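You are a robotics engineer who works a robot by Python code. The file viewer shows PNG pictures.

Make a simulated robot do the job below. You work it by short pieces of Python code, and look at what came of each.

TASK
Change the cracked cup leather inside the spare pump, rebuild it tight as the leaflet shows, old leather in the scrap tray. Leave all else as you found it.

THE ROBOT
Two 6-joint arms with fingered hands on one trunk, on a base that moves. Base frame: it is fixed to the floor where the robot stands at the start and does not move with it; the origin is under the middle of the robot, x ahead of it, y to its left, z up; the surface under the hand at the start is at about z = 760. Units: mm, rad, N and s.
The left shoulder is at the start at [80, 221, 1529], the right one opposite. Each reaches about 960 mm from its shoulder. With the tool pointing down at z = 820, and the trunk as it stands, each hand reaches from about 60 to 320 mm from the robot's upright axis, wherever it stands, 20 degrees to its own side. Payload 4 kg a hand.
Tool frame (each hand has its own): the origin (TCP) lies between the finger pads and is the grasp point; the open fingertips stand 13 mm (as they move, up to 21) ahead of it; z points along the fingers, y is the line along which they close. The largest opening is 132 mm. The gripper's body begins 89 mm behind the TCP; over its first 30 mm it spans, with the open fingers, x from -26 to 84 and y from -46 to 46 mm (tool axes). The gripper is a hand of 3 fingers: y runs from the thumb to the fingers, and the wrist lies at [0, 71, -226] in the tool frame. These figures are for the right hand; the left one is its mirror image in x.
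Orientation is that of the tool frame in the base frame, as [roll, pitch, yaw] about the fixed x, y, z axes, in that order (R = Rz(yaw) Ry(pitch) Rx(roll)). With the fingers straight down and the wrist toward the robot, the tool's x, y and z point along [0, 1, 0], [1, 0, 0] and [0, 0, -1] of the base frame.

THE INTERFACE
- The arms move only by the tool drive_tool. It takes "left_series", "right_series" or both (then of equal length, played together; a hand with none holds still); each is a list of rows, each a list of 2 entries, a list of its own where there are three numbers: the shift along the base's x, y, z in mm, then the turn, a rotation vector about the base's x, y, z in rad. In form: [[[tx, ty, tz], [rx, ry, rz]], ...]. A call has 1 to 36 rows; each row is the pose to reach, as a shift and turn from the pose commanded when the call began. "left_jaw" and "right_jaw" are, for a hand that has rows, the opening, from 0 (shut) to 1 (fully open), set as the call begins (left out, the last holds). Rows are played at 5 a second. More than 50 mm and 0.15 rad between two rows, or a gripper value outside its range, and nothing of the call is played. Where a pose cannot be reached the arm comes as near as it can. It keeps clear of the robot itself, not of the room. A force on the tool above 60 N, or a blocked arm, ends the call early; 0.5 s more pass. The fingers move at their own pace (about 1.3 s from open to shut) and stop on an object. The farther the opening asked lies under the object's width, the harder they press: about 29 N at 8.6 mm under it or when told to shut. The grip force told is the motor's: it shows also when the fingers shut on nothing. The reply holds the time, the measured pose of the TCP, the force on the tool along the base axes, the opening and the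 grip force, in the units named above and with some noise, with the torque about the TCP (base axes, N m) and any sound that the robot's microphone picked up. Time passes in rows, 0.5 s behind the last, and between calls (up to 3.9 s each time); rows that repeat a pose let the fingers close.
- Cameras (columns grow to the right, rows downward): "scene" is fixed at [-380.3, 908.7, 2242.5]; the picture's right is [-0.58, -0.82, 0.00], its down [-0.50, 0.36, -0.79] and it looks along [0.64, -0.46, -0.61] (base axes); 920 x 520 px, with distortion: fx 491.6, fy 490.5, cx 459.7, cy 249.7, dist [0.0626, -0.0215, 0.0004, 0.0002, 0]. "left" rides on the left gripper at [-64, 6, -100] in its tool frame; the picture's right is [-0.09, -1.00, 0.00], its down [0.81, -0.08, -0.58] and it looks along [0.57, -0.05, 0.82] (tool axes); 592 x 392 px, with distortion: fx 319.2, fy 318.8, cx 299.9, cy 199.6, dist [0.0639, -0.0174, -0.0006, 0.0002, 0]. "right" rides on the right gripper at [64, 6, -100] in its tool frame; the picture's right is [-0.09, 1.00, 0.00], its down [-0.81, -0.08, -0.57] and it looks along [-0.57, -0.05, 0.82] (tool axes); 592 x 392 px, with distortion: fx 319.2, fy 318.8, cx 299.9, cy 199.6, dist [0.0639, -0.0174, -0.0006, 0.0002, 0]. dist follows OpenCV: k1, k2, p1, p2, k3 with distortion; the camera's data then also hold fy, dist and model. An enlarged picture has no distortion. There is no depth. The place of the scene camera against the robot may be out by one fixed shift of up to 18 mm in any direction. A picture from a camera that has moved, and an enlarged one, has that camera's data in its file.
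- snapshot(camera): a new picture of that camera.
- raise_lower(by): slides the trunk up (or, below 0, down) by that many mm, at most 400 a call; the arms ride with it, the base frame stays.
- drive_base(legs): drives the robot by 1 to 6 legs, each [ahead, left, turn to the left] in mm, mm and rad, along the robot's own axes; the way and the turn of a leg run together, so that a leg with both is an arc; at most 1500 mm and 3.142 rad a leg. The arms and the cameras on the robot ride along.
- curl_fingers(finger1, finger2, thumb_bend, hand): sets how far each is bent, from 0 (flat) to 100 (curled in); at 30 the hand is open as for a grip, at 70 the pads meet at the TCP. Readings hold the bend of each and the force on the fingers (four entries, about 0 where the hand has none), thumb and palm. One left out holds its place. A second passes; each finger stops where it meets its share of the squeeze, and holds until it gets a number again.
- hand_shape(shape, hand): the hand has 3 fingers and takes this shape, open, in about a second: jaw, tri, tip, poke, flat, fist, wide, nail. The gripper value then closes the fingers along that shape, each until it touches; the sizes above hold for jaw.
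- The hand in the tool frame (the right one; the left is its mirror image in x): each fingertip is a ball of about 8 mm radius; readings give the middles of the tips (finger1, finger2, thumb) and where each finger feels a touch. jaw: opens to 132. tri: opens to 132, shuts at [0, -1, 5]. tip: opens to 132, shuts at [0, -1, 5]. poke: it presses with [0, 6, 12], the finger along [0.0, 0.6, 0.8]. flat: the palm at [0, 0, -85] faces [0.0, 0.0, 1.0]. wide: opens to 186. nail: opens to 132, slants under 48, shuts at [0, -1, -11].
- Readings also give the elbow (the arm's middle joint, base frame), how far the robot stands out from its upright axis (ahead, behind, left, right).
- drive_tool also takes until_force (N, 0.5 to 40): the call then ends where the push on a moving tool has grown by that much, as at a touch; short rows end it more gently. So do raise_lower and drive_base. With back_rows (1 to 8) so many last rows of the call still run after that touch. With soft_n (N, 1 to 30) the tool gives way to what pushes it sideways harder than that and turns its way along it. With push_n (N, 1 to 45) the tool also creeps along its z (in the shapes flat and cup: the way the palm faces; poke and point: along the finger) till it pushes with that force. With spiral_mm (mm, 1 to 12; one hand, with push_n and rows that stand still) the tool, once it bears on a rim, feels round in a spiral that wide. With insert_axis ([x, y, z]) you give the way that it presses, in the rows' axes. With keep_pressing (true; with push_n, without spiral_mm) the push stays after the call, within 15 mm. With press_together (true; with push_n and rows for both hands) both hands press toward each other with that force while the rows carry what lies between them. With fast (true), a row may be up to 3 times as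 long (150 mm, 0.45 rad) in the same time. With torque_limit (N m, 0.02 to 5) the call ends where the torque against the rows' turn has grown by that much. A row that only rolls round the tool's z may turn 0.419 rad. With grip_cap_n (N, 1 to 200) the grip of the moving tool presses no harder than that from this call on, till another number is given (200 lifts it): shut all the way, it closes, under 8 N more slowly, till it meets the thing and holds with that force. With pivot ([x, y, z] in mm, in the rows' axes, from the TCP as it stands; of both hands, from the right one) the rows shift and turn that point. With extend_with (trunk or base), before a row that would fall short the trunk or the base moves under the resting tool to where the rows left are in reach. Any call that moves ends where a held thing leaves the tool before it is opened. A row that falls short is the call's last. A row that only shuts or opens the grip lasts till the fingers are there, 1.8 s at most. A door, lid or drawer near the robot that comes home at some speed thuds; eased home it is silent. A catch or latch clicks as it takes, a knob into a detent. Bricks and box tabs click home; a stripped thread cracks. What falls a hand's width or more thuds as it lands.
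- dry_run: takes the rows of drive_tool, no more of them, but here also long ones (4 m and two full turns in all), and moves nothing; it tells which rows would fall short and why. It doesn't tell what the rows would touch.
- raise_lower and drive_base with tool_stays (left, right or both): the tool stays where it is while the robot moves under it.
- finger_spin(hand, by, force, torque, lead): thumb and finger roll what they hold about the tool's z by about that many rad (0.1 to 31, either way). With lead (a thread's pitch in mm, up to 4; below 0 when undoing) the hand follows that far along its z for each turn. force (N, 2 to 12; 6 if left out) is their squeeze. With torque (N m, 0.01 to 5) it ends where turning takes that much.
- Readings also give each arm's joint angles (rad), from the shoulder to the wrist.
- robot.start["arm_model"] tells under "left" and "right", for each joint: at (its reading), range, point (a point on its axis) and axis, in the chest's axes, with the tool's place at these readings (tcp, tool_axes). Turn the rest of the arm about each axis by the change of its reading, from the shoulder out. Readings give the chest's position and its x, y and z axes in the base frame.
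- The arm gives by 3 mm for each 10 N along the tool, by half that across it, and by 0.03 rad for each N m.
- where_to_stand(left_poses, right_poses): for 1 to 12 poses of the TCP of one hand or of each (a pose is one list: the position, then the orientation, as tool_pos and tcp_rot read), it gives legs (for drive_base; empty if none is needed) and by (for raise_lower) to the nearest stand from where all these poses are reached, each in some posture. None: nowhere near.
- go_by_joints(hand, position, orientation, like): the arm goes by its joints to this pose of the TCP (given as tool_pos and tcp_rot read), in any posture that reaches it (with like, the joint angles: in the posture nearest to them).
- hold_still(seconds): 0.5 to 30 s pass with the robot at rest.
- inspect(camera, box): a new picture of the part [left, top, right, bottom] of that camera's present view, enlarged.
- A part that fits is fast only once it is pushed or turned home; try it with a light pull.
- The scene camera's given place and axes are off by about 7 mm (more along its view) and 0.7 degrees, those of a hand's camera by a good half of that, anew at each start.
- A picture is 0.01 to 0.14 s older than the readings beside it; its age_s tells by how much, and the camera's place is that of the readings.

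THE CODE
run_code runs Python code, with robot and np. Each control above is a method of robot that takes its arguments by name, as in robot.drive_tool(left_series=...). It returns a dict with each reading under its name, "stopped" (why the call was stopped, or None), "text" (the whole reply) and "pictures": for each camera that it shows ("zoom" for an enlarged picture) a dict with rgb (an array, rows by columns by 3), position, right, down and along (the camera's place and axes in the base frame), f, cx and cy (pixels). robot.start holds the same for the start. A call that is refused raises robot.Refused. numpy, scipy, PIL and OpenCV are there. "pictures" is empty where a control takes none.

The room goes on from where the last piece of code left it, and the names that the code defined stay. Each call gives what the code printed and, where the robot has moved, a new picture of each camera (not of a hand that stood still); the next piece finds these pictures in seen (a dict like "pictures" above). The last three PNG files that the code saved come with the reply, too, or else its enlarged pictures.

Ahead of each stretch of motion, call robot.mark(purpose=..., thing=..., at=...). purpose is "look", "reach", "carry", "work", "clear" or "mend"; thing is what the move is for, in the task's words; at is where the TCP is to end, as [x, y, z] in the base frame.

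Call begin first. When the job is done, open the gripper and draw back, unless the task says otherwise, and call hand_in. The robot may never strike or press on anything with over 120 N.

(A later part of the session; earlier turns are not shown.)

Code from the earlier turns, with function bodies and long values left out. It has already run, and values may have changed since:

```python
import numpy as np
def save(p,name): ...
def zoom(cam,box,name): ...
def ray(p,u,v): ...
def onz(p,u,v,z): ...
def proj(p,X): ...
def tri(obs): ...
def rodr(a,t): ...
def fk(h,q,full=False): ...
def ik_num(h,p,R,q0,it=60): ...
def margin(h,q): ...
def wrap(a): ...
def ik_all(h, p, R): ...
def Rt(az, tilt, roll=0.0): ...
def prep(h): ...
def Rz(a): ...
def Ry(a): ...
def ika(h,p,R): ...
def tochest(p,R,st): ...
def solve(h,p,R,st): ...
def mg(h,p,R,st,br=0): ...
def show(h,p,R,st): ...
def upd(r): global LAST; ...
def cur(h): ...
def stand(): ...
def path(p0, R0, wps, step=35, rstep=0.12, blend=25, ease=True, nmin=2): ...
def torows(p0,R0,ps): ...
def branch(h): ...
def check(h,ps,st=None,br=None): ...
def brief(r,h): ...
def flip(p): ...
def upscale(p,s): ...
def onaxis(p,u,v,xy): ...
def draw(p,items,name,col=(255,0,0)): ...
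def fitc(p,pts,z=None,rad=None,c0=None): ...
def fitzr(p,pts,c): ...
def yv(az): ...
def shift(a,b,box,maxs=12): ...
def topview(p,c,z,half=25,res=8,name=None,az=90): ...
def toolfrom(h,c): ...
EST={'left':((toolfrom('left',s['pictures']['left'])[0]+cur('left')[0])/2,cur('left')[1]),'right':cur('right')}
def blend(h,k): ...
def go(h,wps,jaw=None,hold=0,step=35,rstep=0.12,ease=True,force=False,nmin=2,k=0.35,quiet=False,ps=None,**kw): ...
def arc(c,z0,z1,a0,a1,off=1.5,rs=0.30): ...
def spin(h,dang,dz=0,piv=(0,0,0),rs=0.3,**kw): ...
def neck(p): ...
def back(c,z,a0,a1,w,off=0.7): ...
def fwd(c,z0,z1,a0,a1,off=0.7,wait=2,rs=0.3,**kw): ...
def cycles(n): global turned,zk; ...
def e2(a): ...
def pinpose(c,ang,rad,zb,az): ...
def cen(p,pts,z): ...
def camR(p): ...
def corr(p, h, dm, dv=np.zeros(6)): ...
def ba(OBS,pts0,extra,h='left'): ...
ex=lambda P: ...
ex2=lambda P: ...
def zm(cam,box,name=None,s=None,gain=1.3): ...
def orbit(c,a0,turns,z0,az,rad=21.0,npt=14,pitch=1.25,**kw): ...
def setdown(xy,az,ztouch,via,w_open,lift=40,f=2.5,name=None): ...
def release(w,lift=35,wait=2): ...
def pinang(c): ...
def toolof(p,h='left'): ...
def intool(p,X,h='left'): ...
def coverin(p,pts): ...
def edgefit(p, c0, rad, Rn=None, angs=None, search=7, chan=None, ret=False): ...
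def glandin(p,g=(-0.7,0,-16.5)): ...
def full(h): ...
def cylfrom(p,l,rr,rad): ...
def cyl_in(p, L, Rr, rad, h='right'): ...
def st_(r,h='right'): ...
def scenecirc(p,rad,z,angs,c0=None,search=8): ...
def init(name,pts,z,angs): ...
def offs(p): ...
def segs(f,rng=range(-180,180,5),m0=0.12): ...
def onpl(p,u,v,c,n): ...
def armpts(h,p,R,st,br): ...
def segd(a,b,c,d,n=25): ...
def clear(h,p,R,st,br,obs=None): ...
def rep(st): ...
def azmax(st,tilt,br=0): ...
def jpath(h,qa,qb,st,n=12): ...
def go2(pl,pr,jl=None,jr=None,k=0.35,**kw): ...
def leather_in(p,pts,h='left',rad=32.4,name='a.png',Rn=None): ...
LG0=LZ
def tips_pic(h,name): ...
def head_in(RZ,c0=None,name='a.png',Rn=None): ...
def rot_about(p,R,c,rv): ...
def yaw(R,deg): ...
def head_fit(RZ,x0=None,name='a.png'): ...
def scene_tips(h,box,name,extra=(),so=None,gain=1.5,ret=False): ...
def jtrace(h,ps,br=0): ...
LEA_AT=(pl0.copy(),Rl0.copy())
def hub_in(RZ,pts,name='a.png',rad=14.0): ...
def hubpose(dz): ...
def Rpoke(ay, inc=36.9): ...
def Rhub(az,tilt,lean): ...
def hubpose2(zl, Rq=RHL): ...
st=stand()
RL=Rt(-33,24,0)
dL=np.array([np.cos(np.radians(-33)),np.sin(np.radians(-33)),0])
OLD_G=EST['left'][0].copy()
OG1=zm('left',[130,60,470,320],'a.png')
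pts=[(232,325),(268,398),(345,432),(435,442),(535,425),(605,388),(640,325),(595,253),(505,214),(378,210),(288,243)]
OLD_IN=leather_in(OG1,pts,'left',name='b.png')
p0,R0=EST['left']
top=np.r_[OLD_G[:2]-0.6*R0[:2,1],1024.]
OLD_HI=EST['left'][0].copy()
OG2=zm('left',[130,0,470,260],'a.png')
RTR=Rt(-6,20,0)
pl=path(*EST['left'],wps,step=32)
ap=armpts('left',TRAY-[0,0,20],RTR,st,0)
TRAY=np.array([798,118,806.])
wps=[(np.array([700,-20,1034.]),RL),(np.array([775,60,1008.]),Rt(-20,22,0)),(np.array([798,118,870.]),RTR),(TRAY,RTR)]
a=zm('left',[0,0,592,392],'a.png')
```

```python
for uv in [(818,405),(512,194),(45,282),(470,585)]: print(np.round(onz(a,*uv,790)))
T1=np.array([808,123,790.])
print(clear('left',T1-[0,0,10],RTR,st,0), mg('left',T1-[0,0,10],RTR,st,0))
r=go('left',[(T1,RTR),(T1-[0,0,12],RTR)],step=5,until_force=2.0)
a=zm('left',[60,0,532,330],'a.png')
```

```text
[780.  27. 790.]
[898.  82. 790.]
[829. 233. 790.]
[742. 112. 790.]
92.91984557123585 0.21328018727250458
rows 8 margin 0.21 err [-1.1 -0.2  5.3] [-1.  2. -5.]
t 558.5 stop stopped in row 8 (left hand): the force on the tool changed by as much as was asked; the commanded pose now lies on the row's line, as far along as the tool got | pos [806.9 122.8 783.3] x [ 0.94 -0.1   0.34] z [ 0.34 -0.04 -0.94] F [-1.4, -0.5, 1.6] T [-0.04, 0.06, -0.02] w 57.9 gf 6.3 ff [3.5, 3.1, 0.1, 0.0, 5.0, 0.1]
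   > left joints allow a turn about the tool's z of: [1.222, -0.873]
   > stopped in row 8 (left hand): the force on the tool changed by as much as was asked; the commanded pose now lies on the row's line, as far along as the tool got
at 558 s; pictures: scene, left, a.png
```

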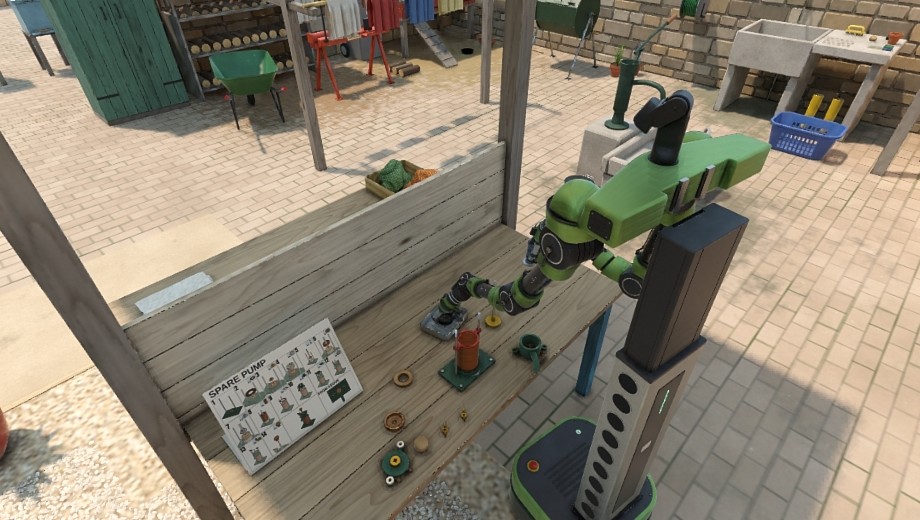

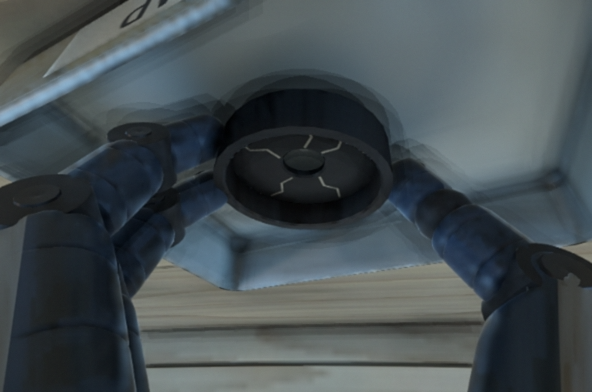

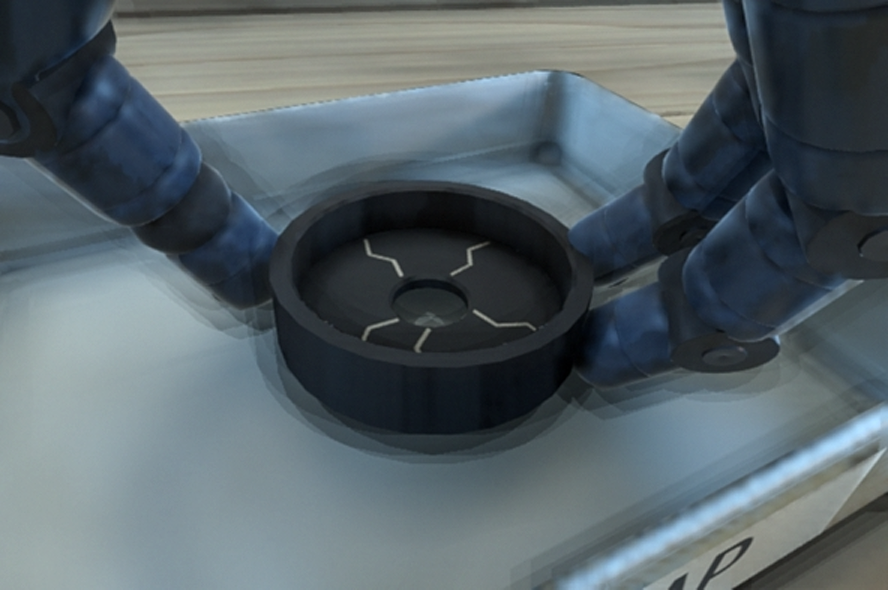

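```python
print(LEA_AT)
RN=Rt(-3,15,0)
p0,R0=EST['left']
LP=np.array(LEA_AT[0] if isinstance(LEA_AT,tuple) else LEA_AT,float)
wps=[(p0+[-4,0,50],RTR),(np.array([770,135,940.]),Rt(-8,20,0)),(np.array([690,290,985.]),Rt(-8,18,0)),(np.array([560,480,900.]),RN),(LP+[0,0,42],RN)]
pl=path(p0,R0,wps,step=40)
print([round(float(clear('left',p,R,st,0))) for p,R in pl]); print(np.round(check('left',pl),2))
for p,R in pl: print(np.round(p), 'cam',np.round(p+R@np.array([-64,6,-100])), 'fing',np.round(p+R@np.array([-12,60,-10])))
print(robot.dry_run(left_series=torows(*EST['left'],pl))['text'])
```

```text
(array([520.6, 522.5, 779. ]), array([[ 0.97, -0.05,  0.24],
       [-0.05, -1.  , -0.01],
       [ 0.24, -0.  , -0.97]]))
[95, 105, 118, 135, 150, 148, 151, 143, 137, 133, 129, 134, 146, 164, 176, 189, 191, 197, 202]
[0.41 0.63 0.77 0.69 0.64 0.65 0.66 0.68 0.69 0.71 0.73 0.76 0.79 0.8  0.73 0.67 0.63 0.59 0.56]
[805. 123. 802.] cam [711. 127. 875.] fing [784.  65. 808.]
[801. 124. 840.] cam [706. 128. 912.] fing [780.  65. 845.]
[790. 128. 876.] cam [695. 133. 948.] fing [768.  70. 881.]
[779. 132. 912.] cam [684. 138. 984.] fing [756.  74. 918.]
[766. 143. 942.] cam [ 672.  150. 1014.] fing [743.  85. 948.]
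[749. 176. 952.] cam [ 655.  183. 1025.] fing [726. 118. 957.]
[732. 208. 961.] cam [ 639.  215. 1035.] fing [709. 151. 967.]
[715. 241. 971.] cam [ 623.  248. 1045.] fing [692. 184. 976.]
[698. 274. 980.] cam [ 606.  281. 1055.] fing [676. 217. 986.]
[680. 305. 978.] cam [ 588.  311. 1054.] fing [657. 247. 984.]
[660. 335. 965.] cam [ 569.  339. 1042.] fing [638. 277. 971.]
[639. 364. 952.] cam [ 549.  368. 1029.] fing [619. 306. 958.]
[619. 394. 939.] cam [ 529.  396. 1017.] fing [599. 335. 945.]
[599. 423. 925.] cam [ 510.  424. 1004.] fing [580. 364. 932.]
[579. 453. 912.] cam [490. 452. 992.] fing [561. 394. 919.]
[559. 481. 898.] cam [471. 480. 978.] fing [542. 422. 904.]
[544. 498. 867.] cam [456. 496. 947.] fing [526. 439. 874.]
[528. 514. 836.] cam [440. 513. 916.] fing [511. 455. 843.]
[521. 522. 821.] cam [433. 521. 901.] fing [503. 463. 828.]
every row is in reach
left fingertips at the last pose, as now bent (base frame): [[510.0, 487.0, 814.0], [533.0, 486.0, 820.0], [524.0, 562.0, 818.0]]
at 558 s; pictures: scene
```

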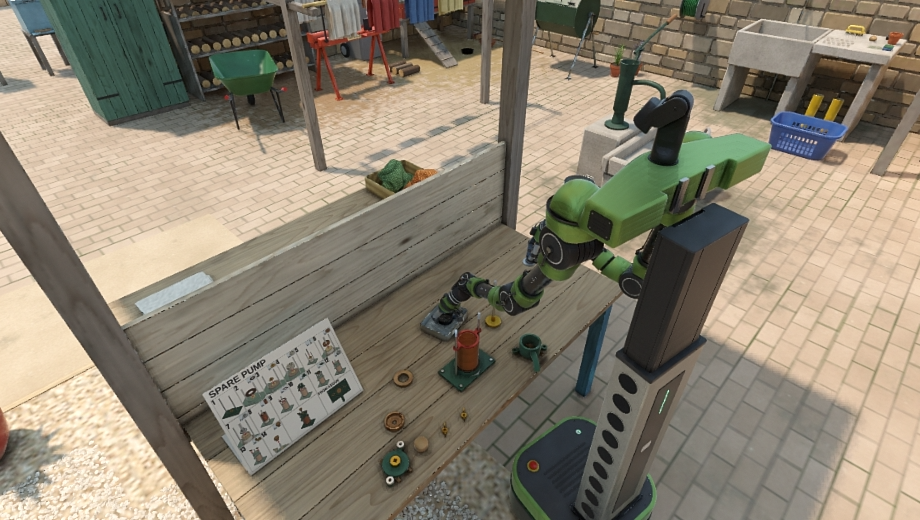

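```python
robot.mark(purpose='clear', thing='old cup leather', at=list(p0+[-4,0,50]))
up=path(p0,R0,[(p0+[-3,0,45],RTR)],step=22)
r=go('left',None,ps=[(p0+[0,0,0.5],R0)]*2+list(up),jaw=80/132)
a=zm('left',[100,0,500,280],'a.png')
robot.mark(purpose='reach', thing='new cup leather', at=list(LP+[0,0,40]))
r=go('left',wps[1:-1]+[(LP+[0,0,40],RN)],step=40,jaw=84/132)
b=zm('left',[130,0,470,260],'b.png')
c=zm('scene',[400,280,520,370],'c.png')
```

```text
rows 6 margin 0.27 err [ 0.2 -0.5 -0.9] [-4. -3.  4.]
t 561.0 stop None | pos [804.1 122.3 827.4] x [ 0.93 -0.09  0.34] z [ 0.34 -0.04 -0.94] F [0.0, 0.3, 0.1] T [0.0, 0.02, 0.0] w 78.9 gf 0.0 ff [0.0, 0.0, 0.0, 0.1, 0.1, 0.1]
   > left joints allow a turn about the tool's z of: [1.222, -4.538]
rows 18 margin 0.57 err [ 1.   2.  -0.2] [ 3. -5.  3.]
t 565.1 stop None | pos [521.6 524.5 818.8] x [ 0.96 -0.05  0.26] z [ 0.26 -0.01 -0.96] F [-0.3, -0.1, 0.1] T [-0.02, 0.01, -0.01] w 83.3 gf 0.1 ff [0.0, 0.0, 0.0, 0.0, 0.0, 0.0]
   > left joints allow a turn about the tool's z of: [0.175, -5.76]
at 565 s; pictures: scene, left, a.png, b.png, c.png
```

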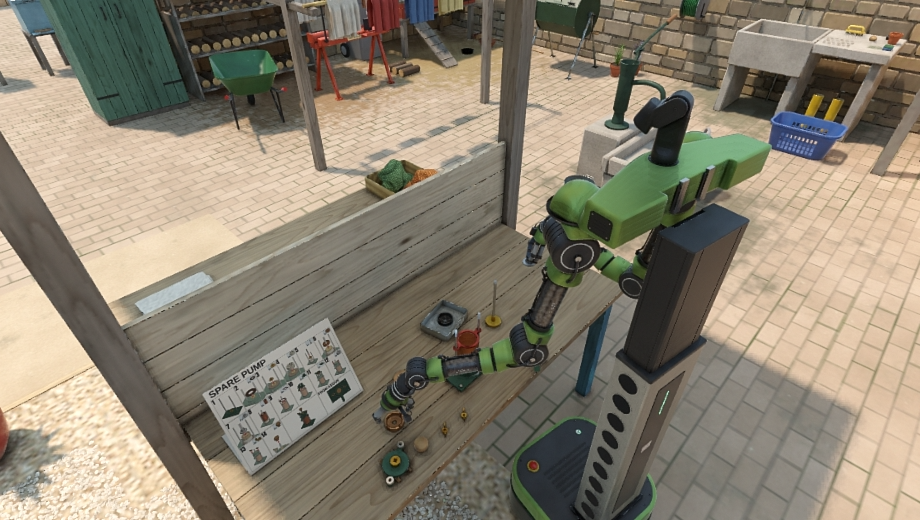

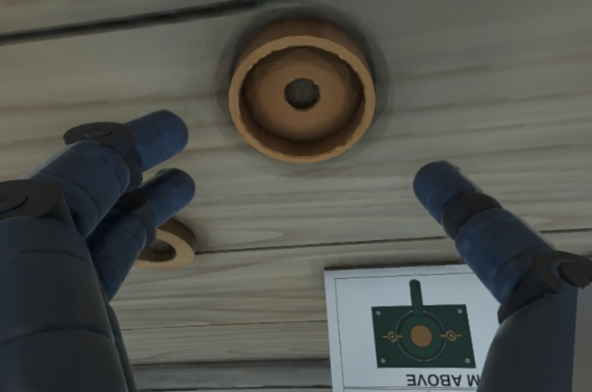

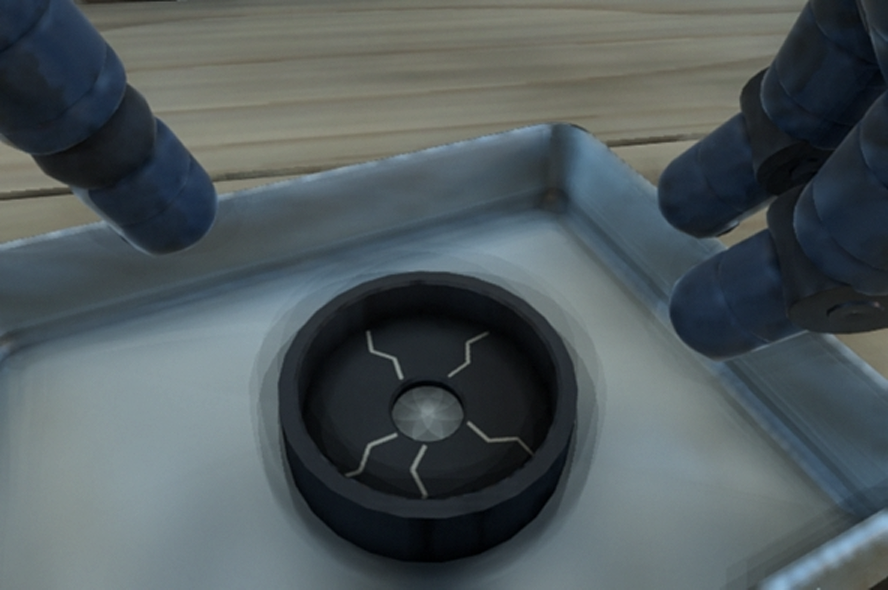

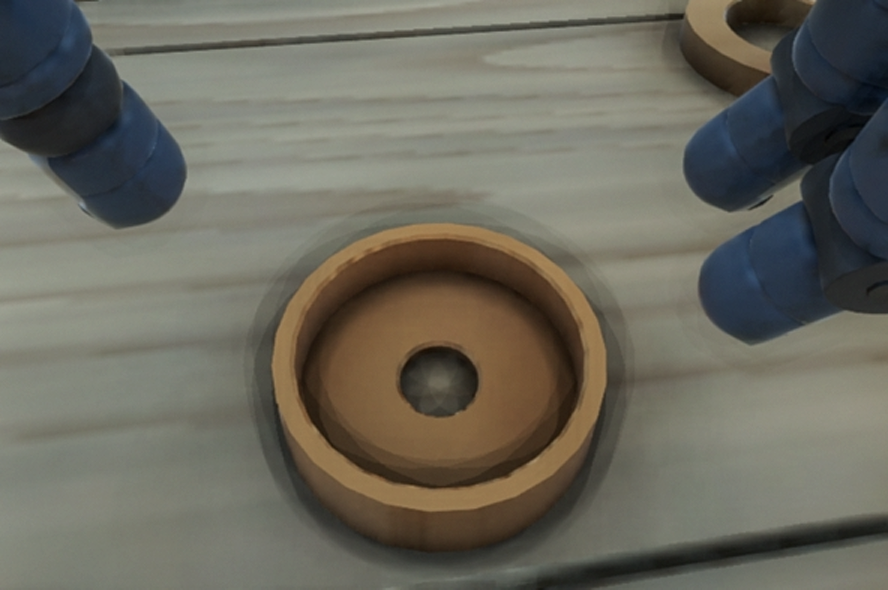

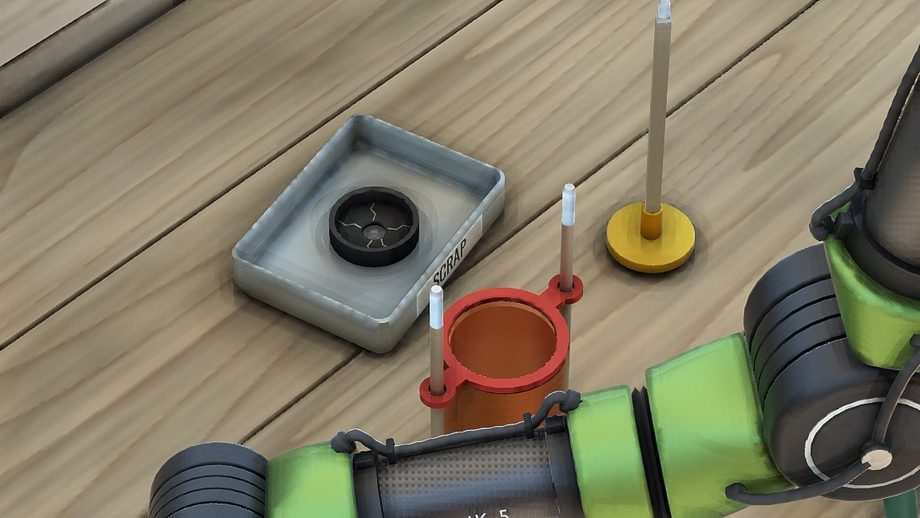

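```python
pts=[(273,365),(300,455),(365,502),(440,513),(520,497),(580,445),(606,365),(572,283),(500,235),(435,224),(360,240),(298,292)]
res=leather_in(b,pts,'left',name='a.png'); print(res)
pts0=[(232,325),(268,398),(345,432),(435,442),(535,425),(605,388),(640,325),(595,253),(505,214),(378,210),(288,243)]
save(LG0,'b.png')
p0,R0=EST['left']; print(p0, toolof(b,'left'))
```

```text
(array([521.79, 522.87, 773.15]), 0.27, array([-11.24,   2.2 ,  42.75]))
[520.95 523.2  818.93] (array([521.31, 524.81, 817.36]), array([[ 0.96, -0.05,  0.27],
       [-0.05, -1.  , -0.01],
       [ 0.27, -0.01, -0.96]]))
at 565 s; pictures: a.png, b.png
```

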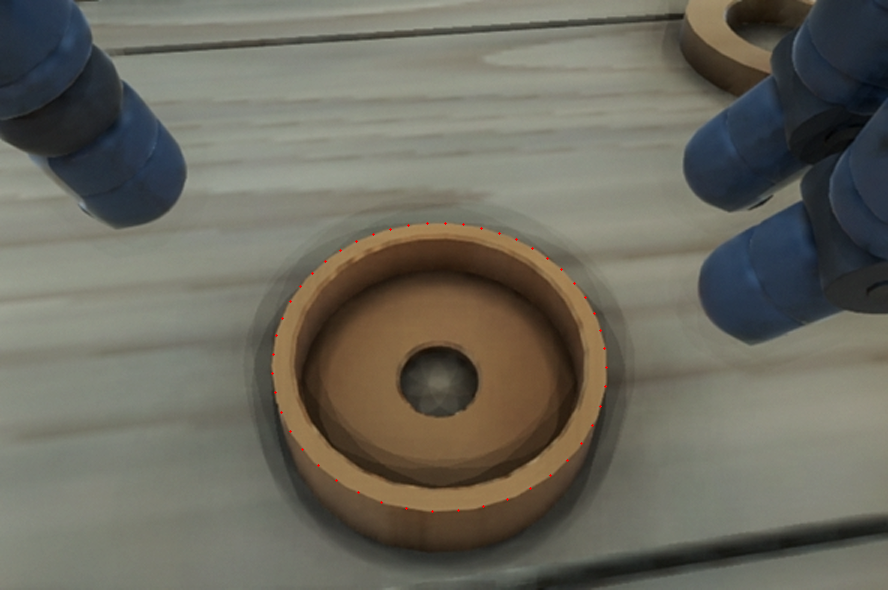

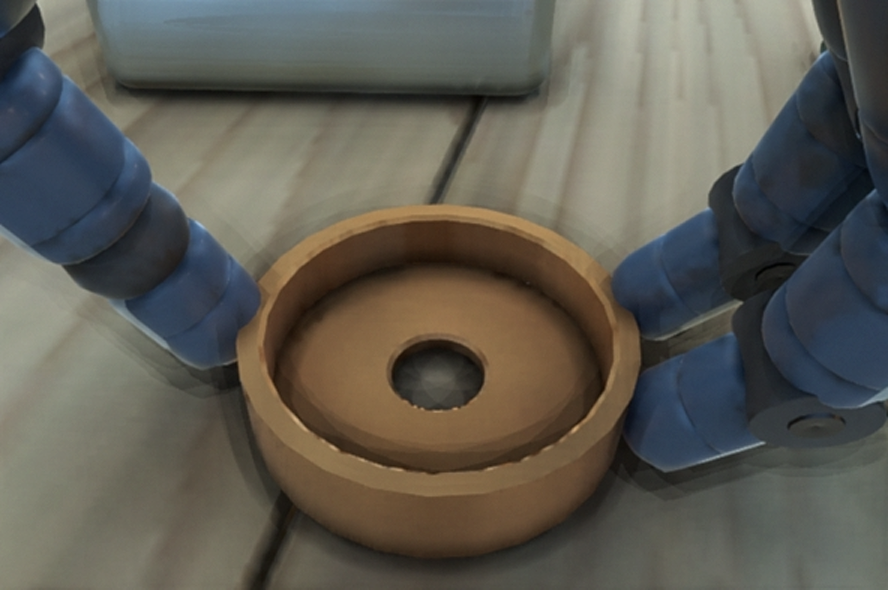

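```python
r0=leather_in(LG0,[(238,350),(270,440),(350,485),(440,497),(530,483),(605,430),(640,350),(595,257),(510,214),(440,205),(360,217),(285,262)],'left',name='b.png'); print(r0)
want=np.array([1.6,0.9,2.6])
dl=R0@(res[2]-want); print(dl)
NEW_AT=p0+dl; print(NEW_AT)
```

```text
(array([691.29, 291.71, 776.93]), 0.57, array([0.51, 1.25, 3.13]))
[ -2.    -1.15 -42.11]
[518.95 522.05 776.82]
at 565 s; pictures: b.png
```

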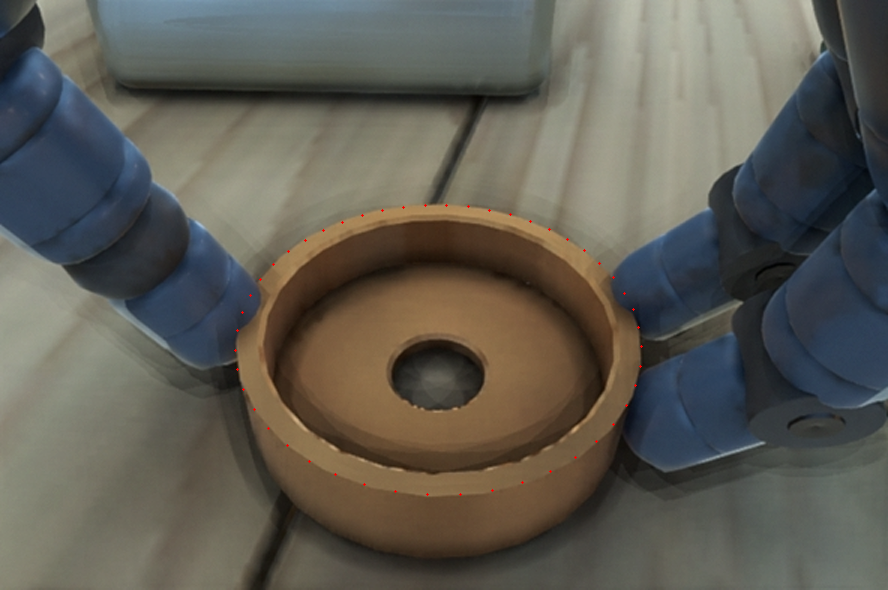

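```python
NEW_AT=np.array([519.3,522.1,778.3])
robot.mark(purpose='reach', thing='new cup leather', at=list(NEW_AT))
r=go('left',[(NEW_AT,RN)],step=13,jaw=82/132)
a=zm('left',[130,60,470,320],'a.png')
pts=[(238,350),(270,440),(350,485),(440,497),(530,483),(605,430),(640,350),(595,257),(510,214),(440,205),(360,217),(285,262)]
print(leather_in(a,pts,'left',name='a.png'))
```

```text
rows 5 margin 0.58 err [0.3 0.  2.5] [ 6. -4.  2.]
t 566.4 stop None | pos [519.6 522.1 780.8] x [ 0.96 -0.05  0.26] z [ 0.26 -0.01 -0.96] F [0.8, 0.0, 0.7] T [0.0, 0.02, -0.02] w 81.6 gf 0.1 ff [0.0, 0.0, 0.0, 0.1, 0.0, 0.0]
   > left joints allow a turn about the tool's z of: [0.175, -2.094]
(array([521.04, 521.71, 775.23]), 0.53, array([1.56, 0.71, 4.62]))
at 566 s; pictures: scene, left, a.png
```

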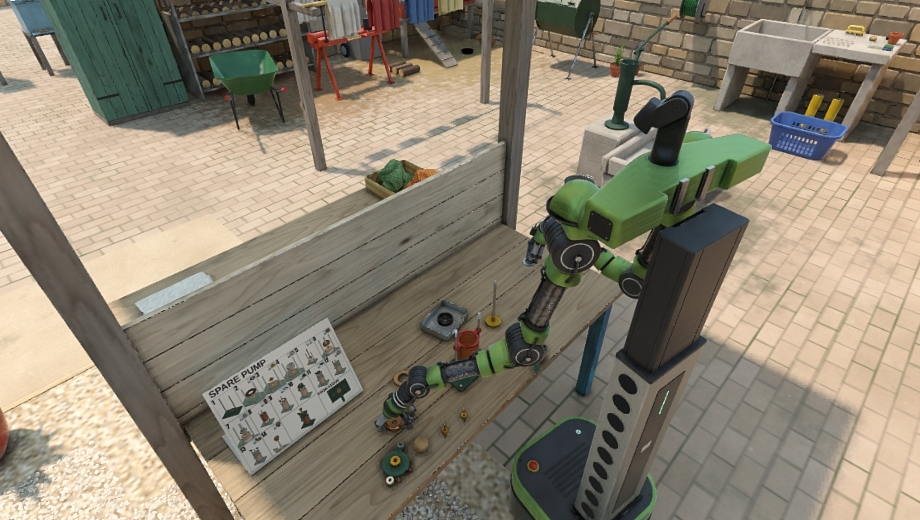

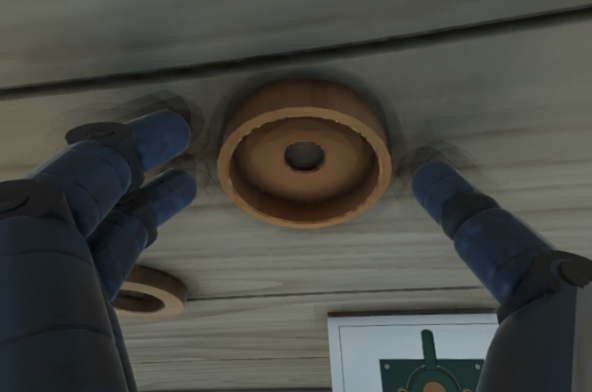

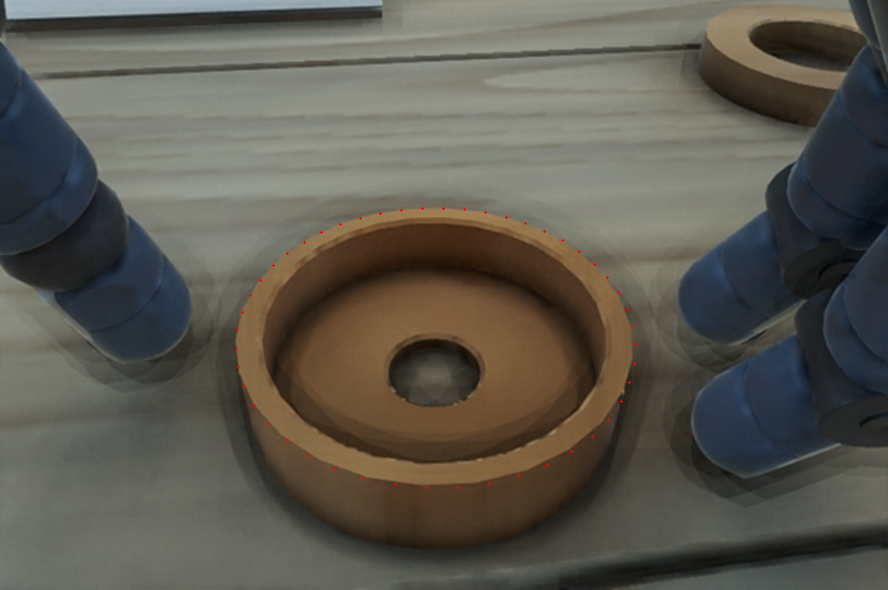

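```python
p0,R0=EST['left']
r=go('left',[(p0+[0,0,-1.3],RN)],jaw=52/132,hold=5,grip_cap_n=4.5)
st_(r,'left')
NG0=zm('left',[130,60,470,320],'a.png')
```

```text
rows 7 margin 0.63 err [ 0.3  -0.8   0.62] [-3. -0.  2.]
t 567.9 stop None | pos [519.7 521.3 778.5] x [ 0.96 -0.05  0.26] z [ 0.26 -0.02 -0.97] F [0.0, 0.8, 1.0] T [-0.01, 0.02, 0.03] w 58.1 gf 4.6 ff [3.1, 2.0, 0.0, 0.0, 4.3, 0.1]
   > left joints allow a turn about the tool's z of: [0.175, -2.094]
   tips [[-12.4, 37.4, 5.0], [11.1, 37.8, 5.1], [0.1, -38.0, 4.1]] mean [-0.01, -0.25, 0.6]
at 568 s; pictures: scene, left, a.png
```

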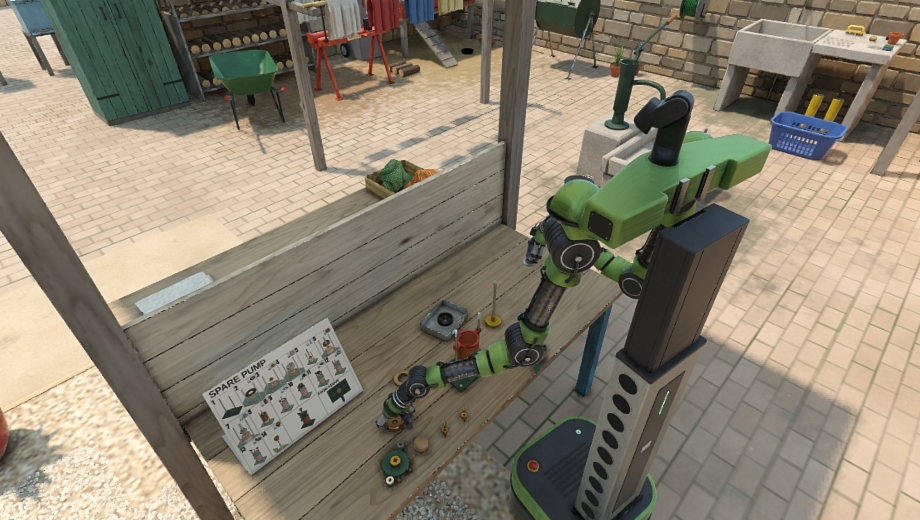

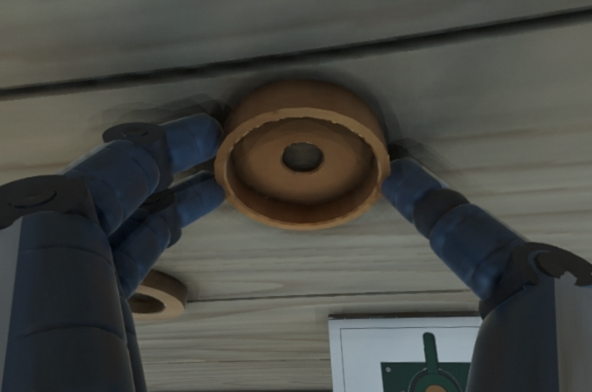

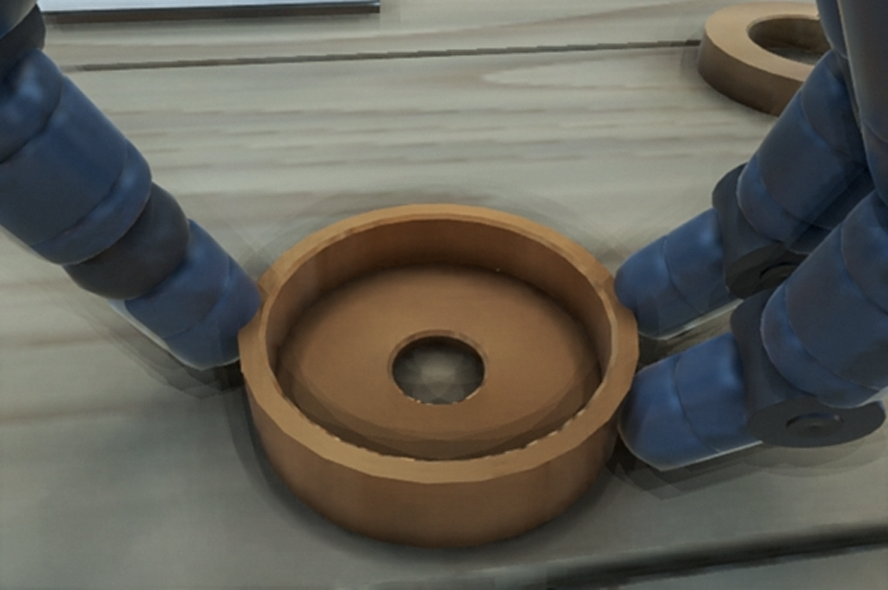

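```python
p0,R0=EST['left']
robot.mark(purpose='carry', thing='new cup leather', at=[687,-33,1030])
r=go('left',[(p0+[0,0,30],RN)],step=10)
NG1=zm('left',[130,60,470,320],'a.png')
pts=[(240,345),(270,428),(350,472),(440,483),(530,471),(602,420),(638,345),(595,257),(510,214),(440,204),(360,217),(285,262)]
NEW_IN=leather_in(NG1,pts,'left',name='a.png'); print(NEW_IN, shift(NG0,NG1,[330,320,560,420]))
```

```text
rows 4 margin 0.59 err [-0.41  0.78 -0.29] [-3. -0.  3.]
t 569.2 stop None | pos [519.1 522.6 807.8] x [ 0.96 -0.05  0.26] z [ 0.26 -0.01 -0.97] F [-0.2, -0.7, -0.3] T [0.0, 0.01, 0.05] w 58.0 gf 4.8 ff [2.4, 1.8, 0.0, 0.0, 4.3, 0.0]
   > left joints allow a turn about the tool's z of: [0.175, -5.76]
(array([520.47, 521.58, 804.9 ]), 0.79, array([1.57, 1.19, 3.25])) (array([ 0.16, -4.05]), 0.592)
at 569 s; pictures: scene, left, a.png
```

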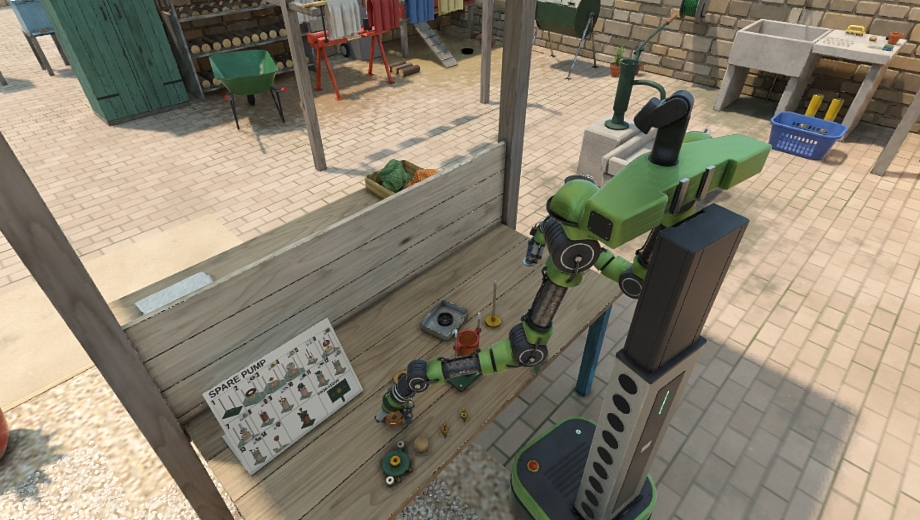

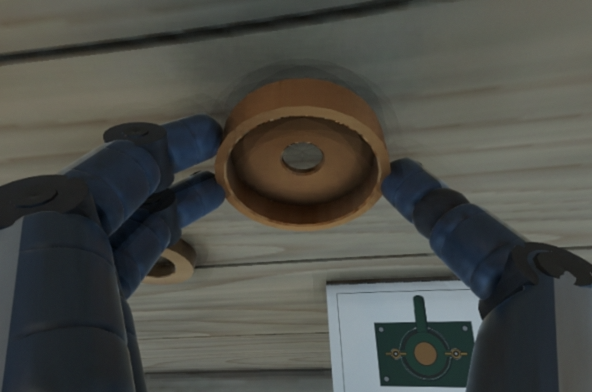

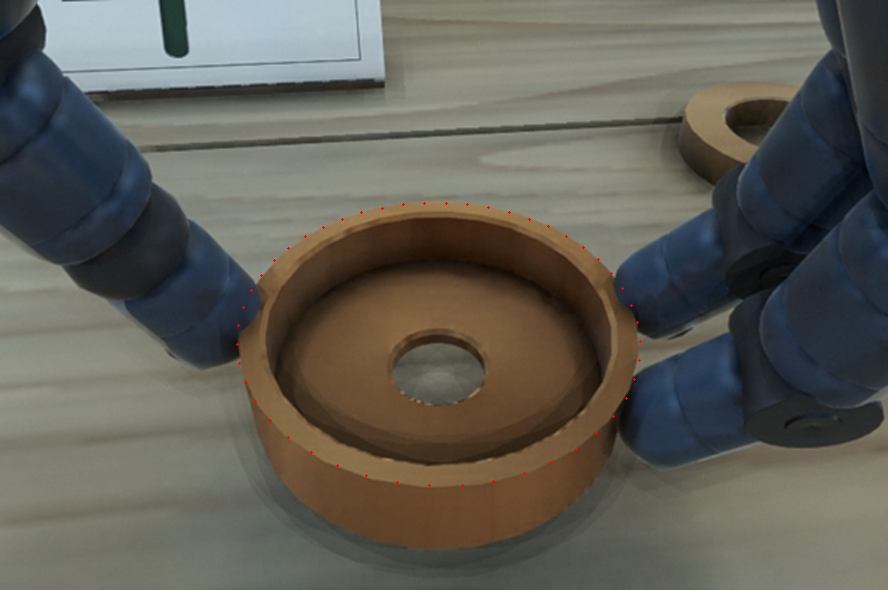

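```python
n24=np.array([np.sin(np.radians(24)),0,-np.cos(np.radians(24))]); n15=np.array([np.sin(np.radians(15)),0,-np.cos(np.radians(15))])
hO=OLD_IN[2]-14*n24; hN=NEW_IN[2]-14*n15
H_OLD=OLD_HI+RL@hO; H_BOT=OLD_G+RL@hO; print(hO,hN,H_OLD,H_BOT)
RNR=Rt(-33,20.5,0)
NHI=np.r_[(H_OLD-RNR@hN)[:2],1030.]; print(NHI)
p0,R0=EST['left']
wps=[(np.array([545,490,900.]),RN),(np.array([680,310,1010.]),Rt(-12,17,0)),(np.array([700,110,1040.]),Rt(-25,19,0)),(NHI+[2,20,4],RNR),(NHI,RNR)]
pl=path(p0,R0,wps,step=38)
print([round(float(clear('left',p,R,st,0))) for p,R in pl]); print(np.round(check('left',pl),2))
d=robot.dry_run(left_series=torows(*EST['left'],pl))['text']; print(d)
if 'every row' in d:
    robot.mark(purpose='carry', thing='new cup leather', at=list(NHI))
    r=go('left',None,ps=pl)
    NG2=zm('left',[130,0,470,260],'a.png')
    b=zm('scene',[465,255,535,335],'b.png')
```

```text
[-3.05  0.96 12.18] [-2.06  1.19 16.78] [ 688.17  -33.92 1011.64] [687.94 -34.87 775.01]
[ 685.51  -30.77 1030.  ]
[198, 196, 199, 192, 183, 170, 157, 150, 149, 155, 150, 151, 160, 157, 156, 160, 164, 176, 193, 203]
[0.59 0.61 0.62 0.66 0.71 0.75 0.73 0.7  0.67 0.65 0.61 0.57 0.55 0.53 0.52 0.51 0.5  0.48 0.47 0.46]
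every row is in reach
left fingertips at the last pose, as now bent (base frame): [[658.0, -57.0, 1021.0], [676.0, -70.0, 1030.0], [708.0, 0.0, 1027.0]]
rows 20 margin 0.46 err [ 1.39 -1.53 -0.3 ] [-2.  2.  1.]
t 574.1 stop None | pos [ 686.9  -32.3 1029.7] x [ 0.79 -0.51  0.35] z [ 0.29 -0.19 -0.94] F [-0.6, 0.4, -0.6] T [0.0, 0.0, -0.01] w 58.1 gf 4.9 ff [2.3, 1.9, 0.0, 0.0, 4.2, 0.0]
   > left joints allow a turn about the tool's z of: [1.047, -0.698]
at 574 s; pictures: scene, left, a.png, b.png
```

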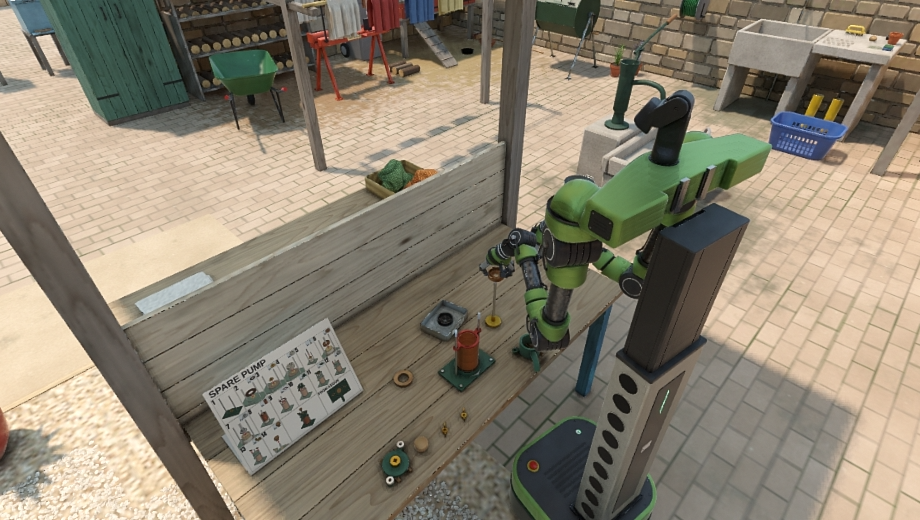

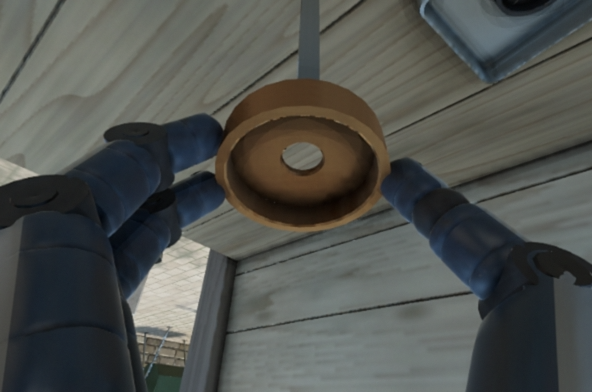

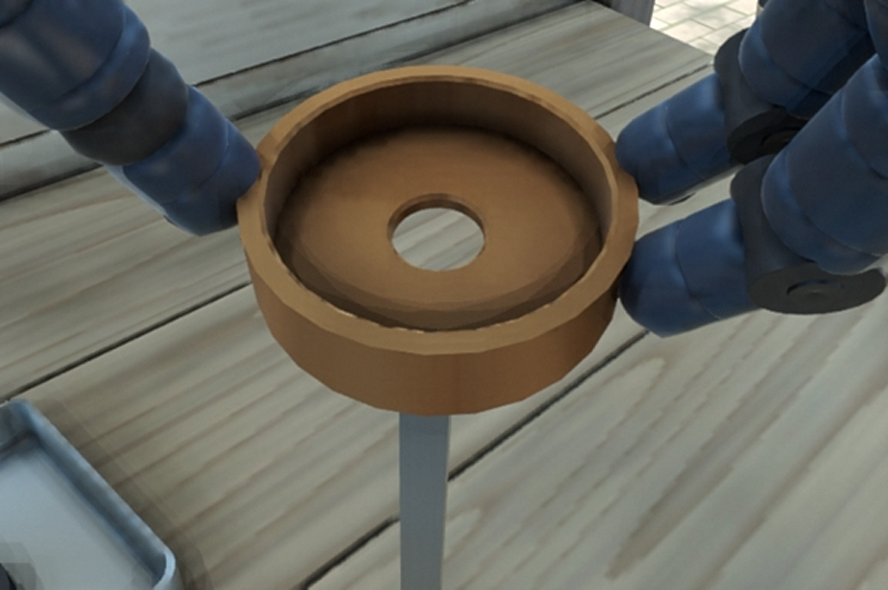

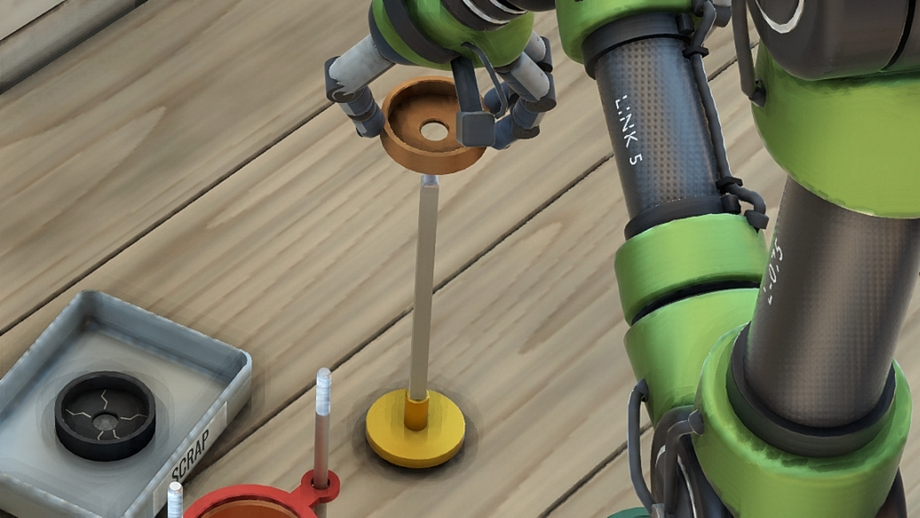

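```python
def plumb(P,h_t,rodpts,hand='left'):
    tp,tR=toolof(P,hand); H=tp+tR@h_t
    out=[]
    for (u,v) in rodpts:
        zs=np.linspace(780,H[2],400); uv=np.array([proj(P,np.r_[H[:2],z]) for z in zs]).reshape(-1,2)
        i=np.argmin(abs(uv[:,1]-v)); dist=np.dot(np.r_[H[:2],zs[i]]-P['position'],P['along'])
        out.append((round(zs[i]),round((u-uv[i,0])*dist/P['f'],2)))
    return H,proj(P,H),out
print(plumb(NG2,hN,[(424.5,420),(421,585)]))
print(plumb(OG2,hO,[(426.5,400),(423,585)]))
```

```text
(array([ 688.81,  -35.7 , 1013.83]), array([[437.57, 238.83]]), [(962, np.float64(-1.53)), (887, np.float64(-1.4))])
(array([ 685.68,  -32.28, 1011.75]), array([[435.51, 231.35]]), [(970, np.float64(-0.77)), (903, np.float64(-0.42))])
at 574 s; pictures: none, as the robot has not moved
```

```python
p0,R0=EST['left']
t=np.r_[(p0-1.3*R0[:,1])[:2],1000.]
r=go('left',[(t,RNR)],step=8)
NG3=zm('left',[200,80,400,230],'a.png')
```

```text
rows 5 margin 0.47 err [-0.3   0.02  0.9 ] [-2.  2.  1.]
t 575.5 stop None | pos [ 686.4  -30.2 1000.9] x [ 0.79 -0.51  0.35] z [ 0.29 -0.19 -0.94] F [0.4, 0.6, -0.8] T [0.01, 0.01, 0.0] w 58.1 gf 5.1 ff [2.2, 2.0, 0.0, 0.0, 4.2, 0.1]
   > left joints allow a turn about the tool's z of: [1.047, -0.698]
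at 575 s; pictures: scene, left, a.png
```

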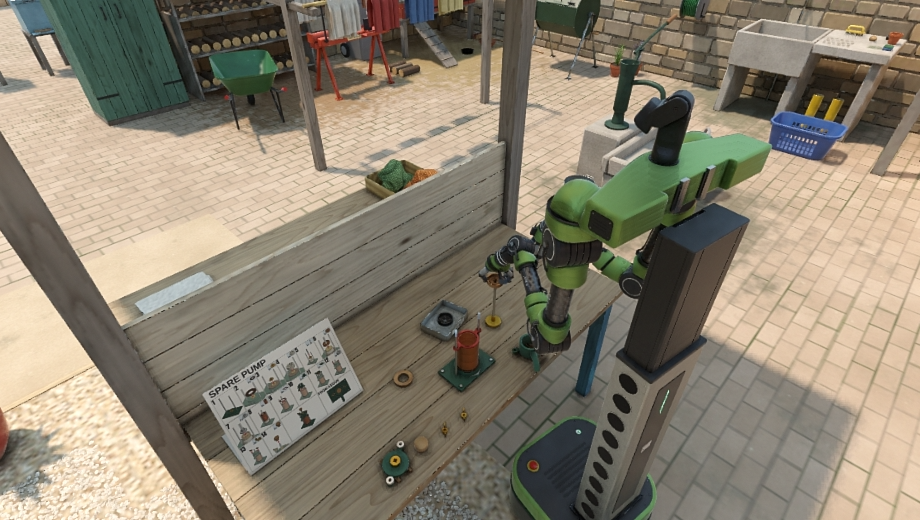

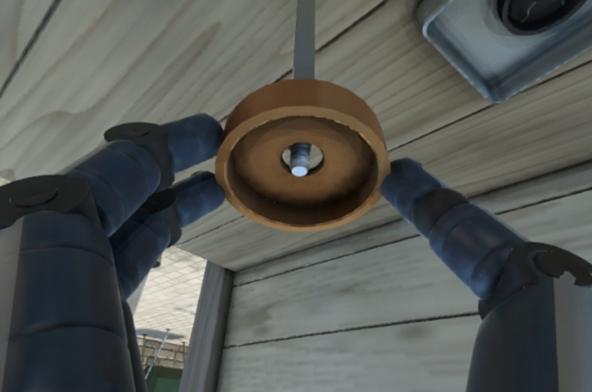

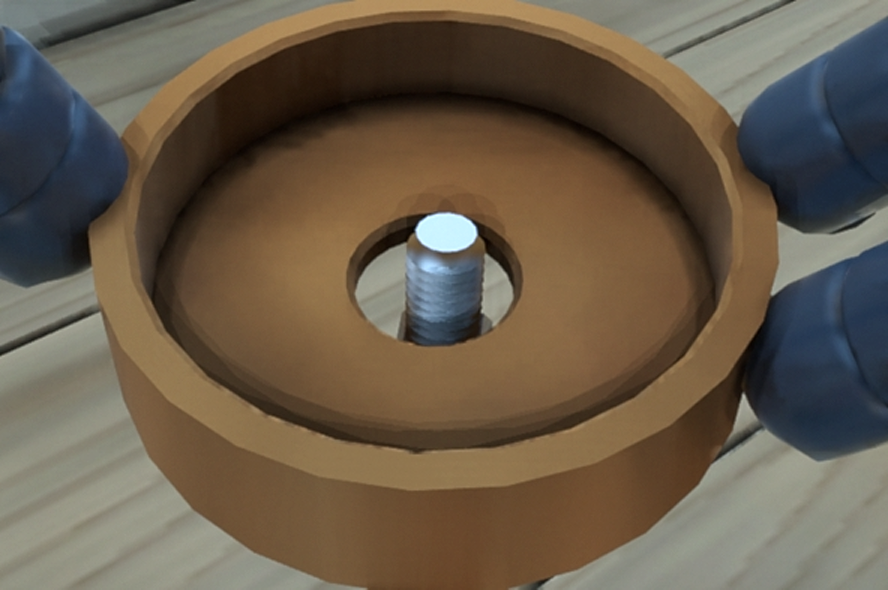

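```python
tp,tR=toolof(NG3,'left'); H=tp+tR@hN
tip=onz(NG3,446,232,991.5); print(H,tip,tR.T@(tip-H)*1, proj(NG3,tp+tR@(NEW_IN[2]-12*n15)))
p0,R0=EST['left']
e=(np.array(tip)-H)[:2]; print('offset',e, e@dL[:2], e@R0[:2,1])
```

```text
[688.   -33.17 984.2 ] [688.22 -34.45 991.5 ] [ 3.38  0.96 -6.53] [[434.26 278.54]]
offset [ 0.22 -1.28] 0.8838136803133918 0.9519666175892084
at 575 s; pictures: none, as the robot has not moved
```

```python
t=np.r_[p0[:2]+[0.1,-0.9],822.]
robot.mark(purpose='carry', thing='new cup leather', at=list(t))
r=go('left',[(t+[0,0,160],RNR),(t,RNR)],step=16)
NG4=zm('left',[200,80,400,230],'a.png')
b=zm('right',[330,40,450,140],'b.png')
```

```text
rows 13 margin 0.55 err [-1.   -0.09 -1.4 ] [-2.  2.  1.]
t 578.5 stop None | pos [685.7 -31.2 820.6] x [ 0.79 -0.51  0.35] z [ 0.29 -0.19 -0.94] F [0.7, 0.3, -0.2] T [0.02, 0.02, 0.02] w 57.9 gf 4.5 ff [2.3, 2.2, 0.0, 0.0, 4.3, 0.0]
   > left joints allow a turn about the tool's z of: [0.873, -4.712]
at 578 s; pictures: scene, left, a.png, b.png
```

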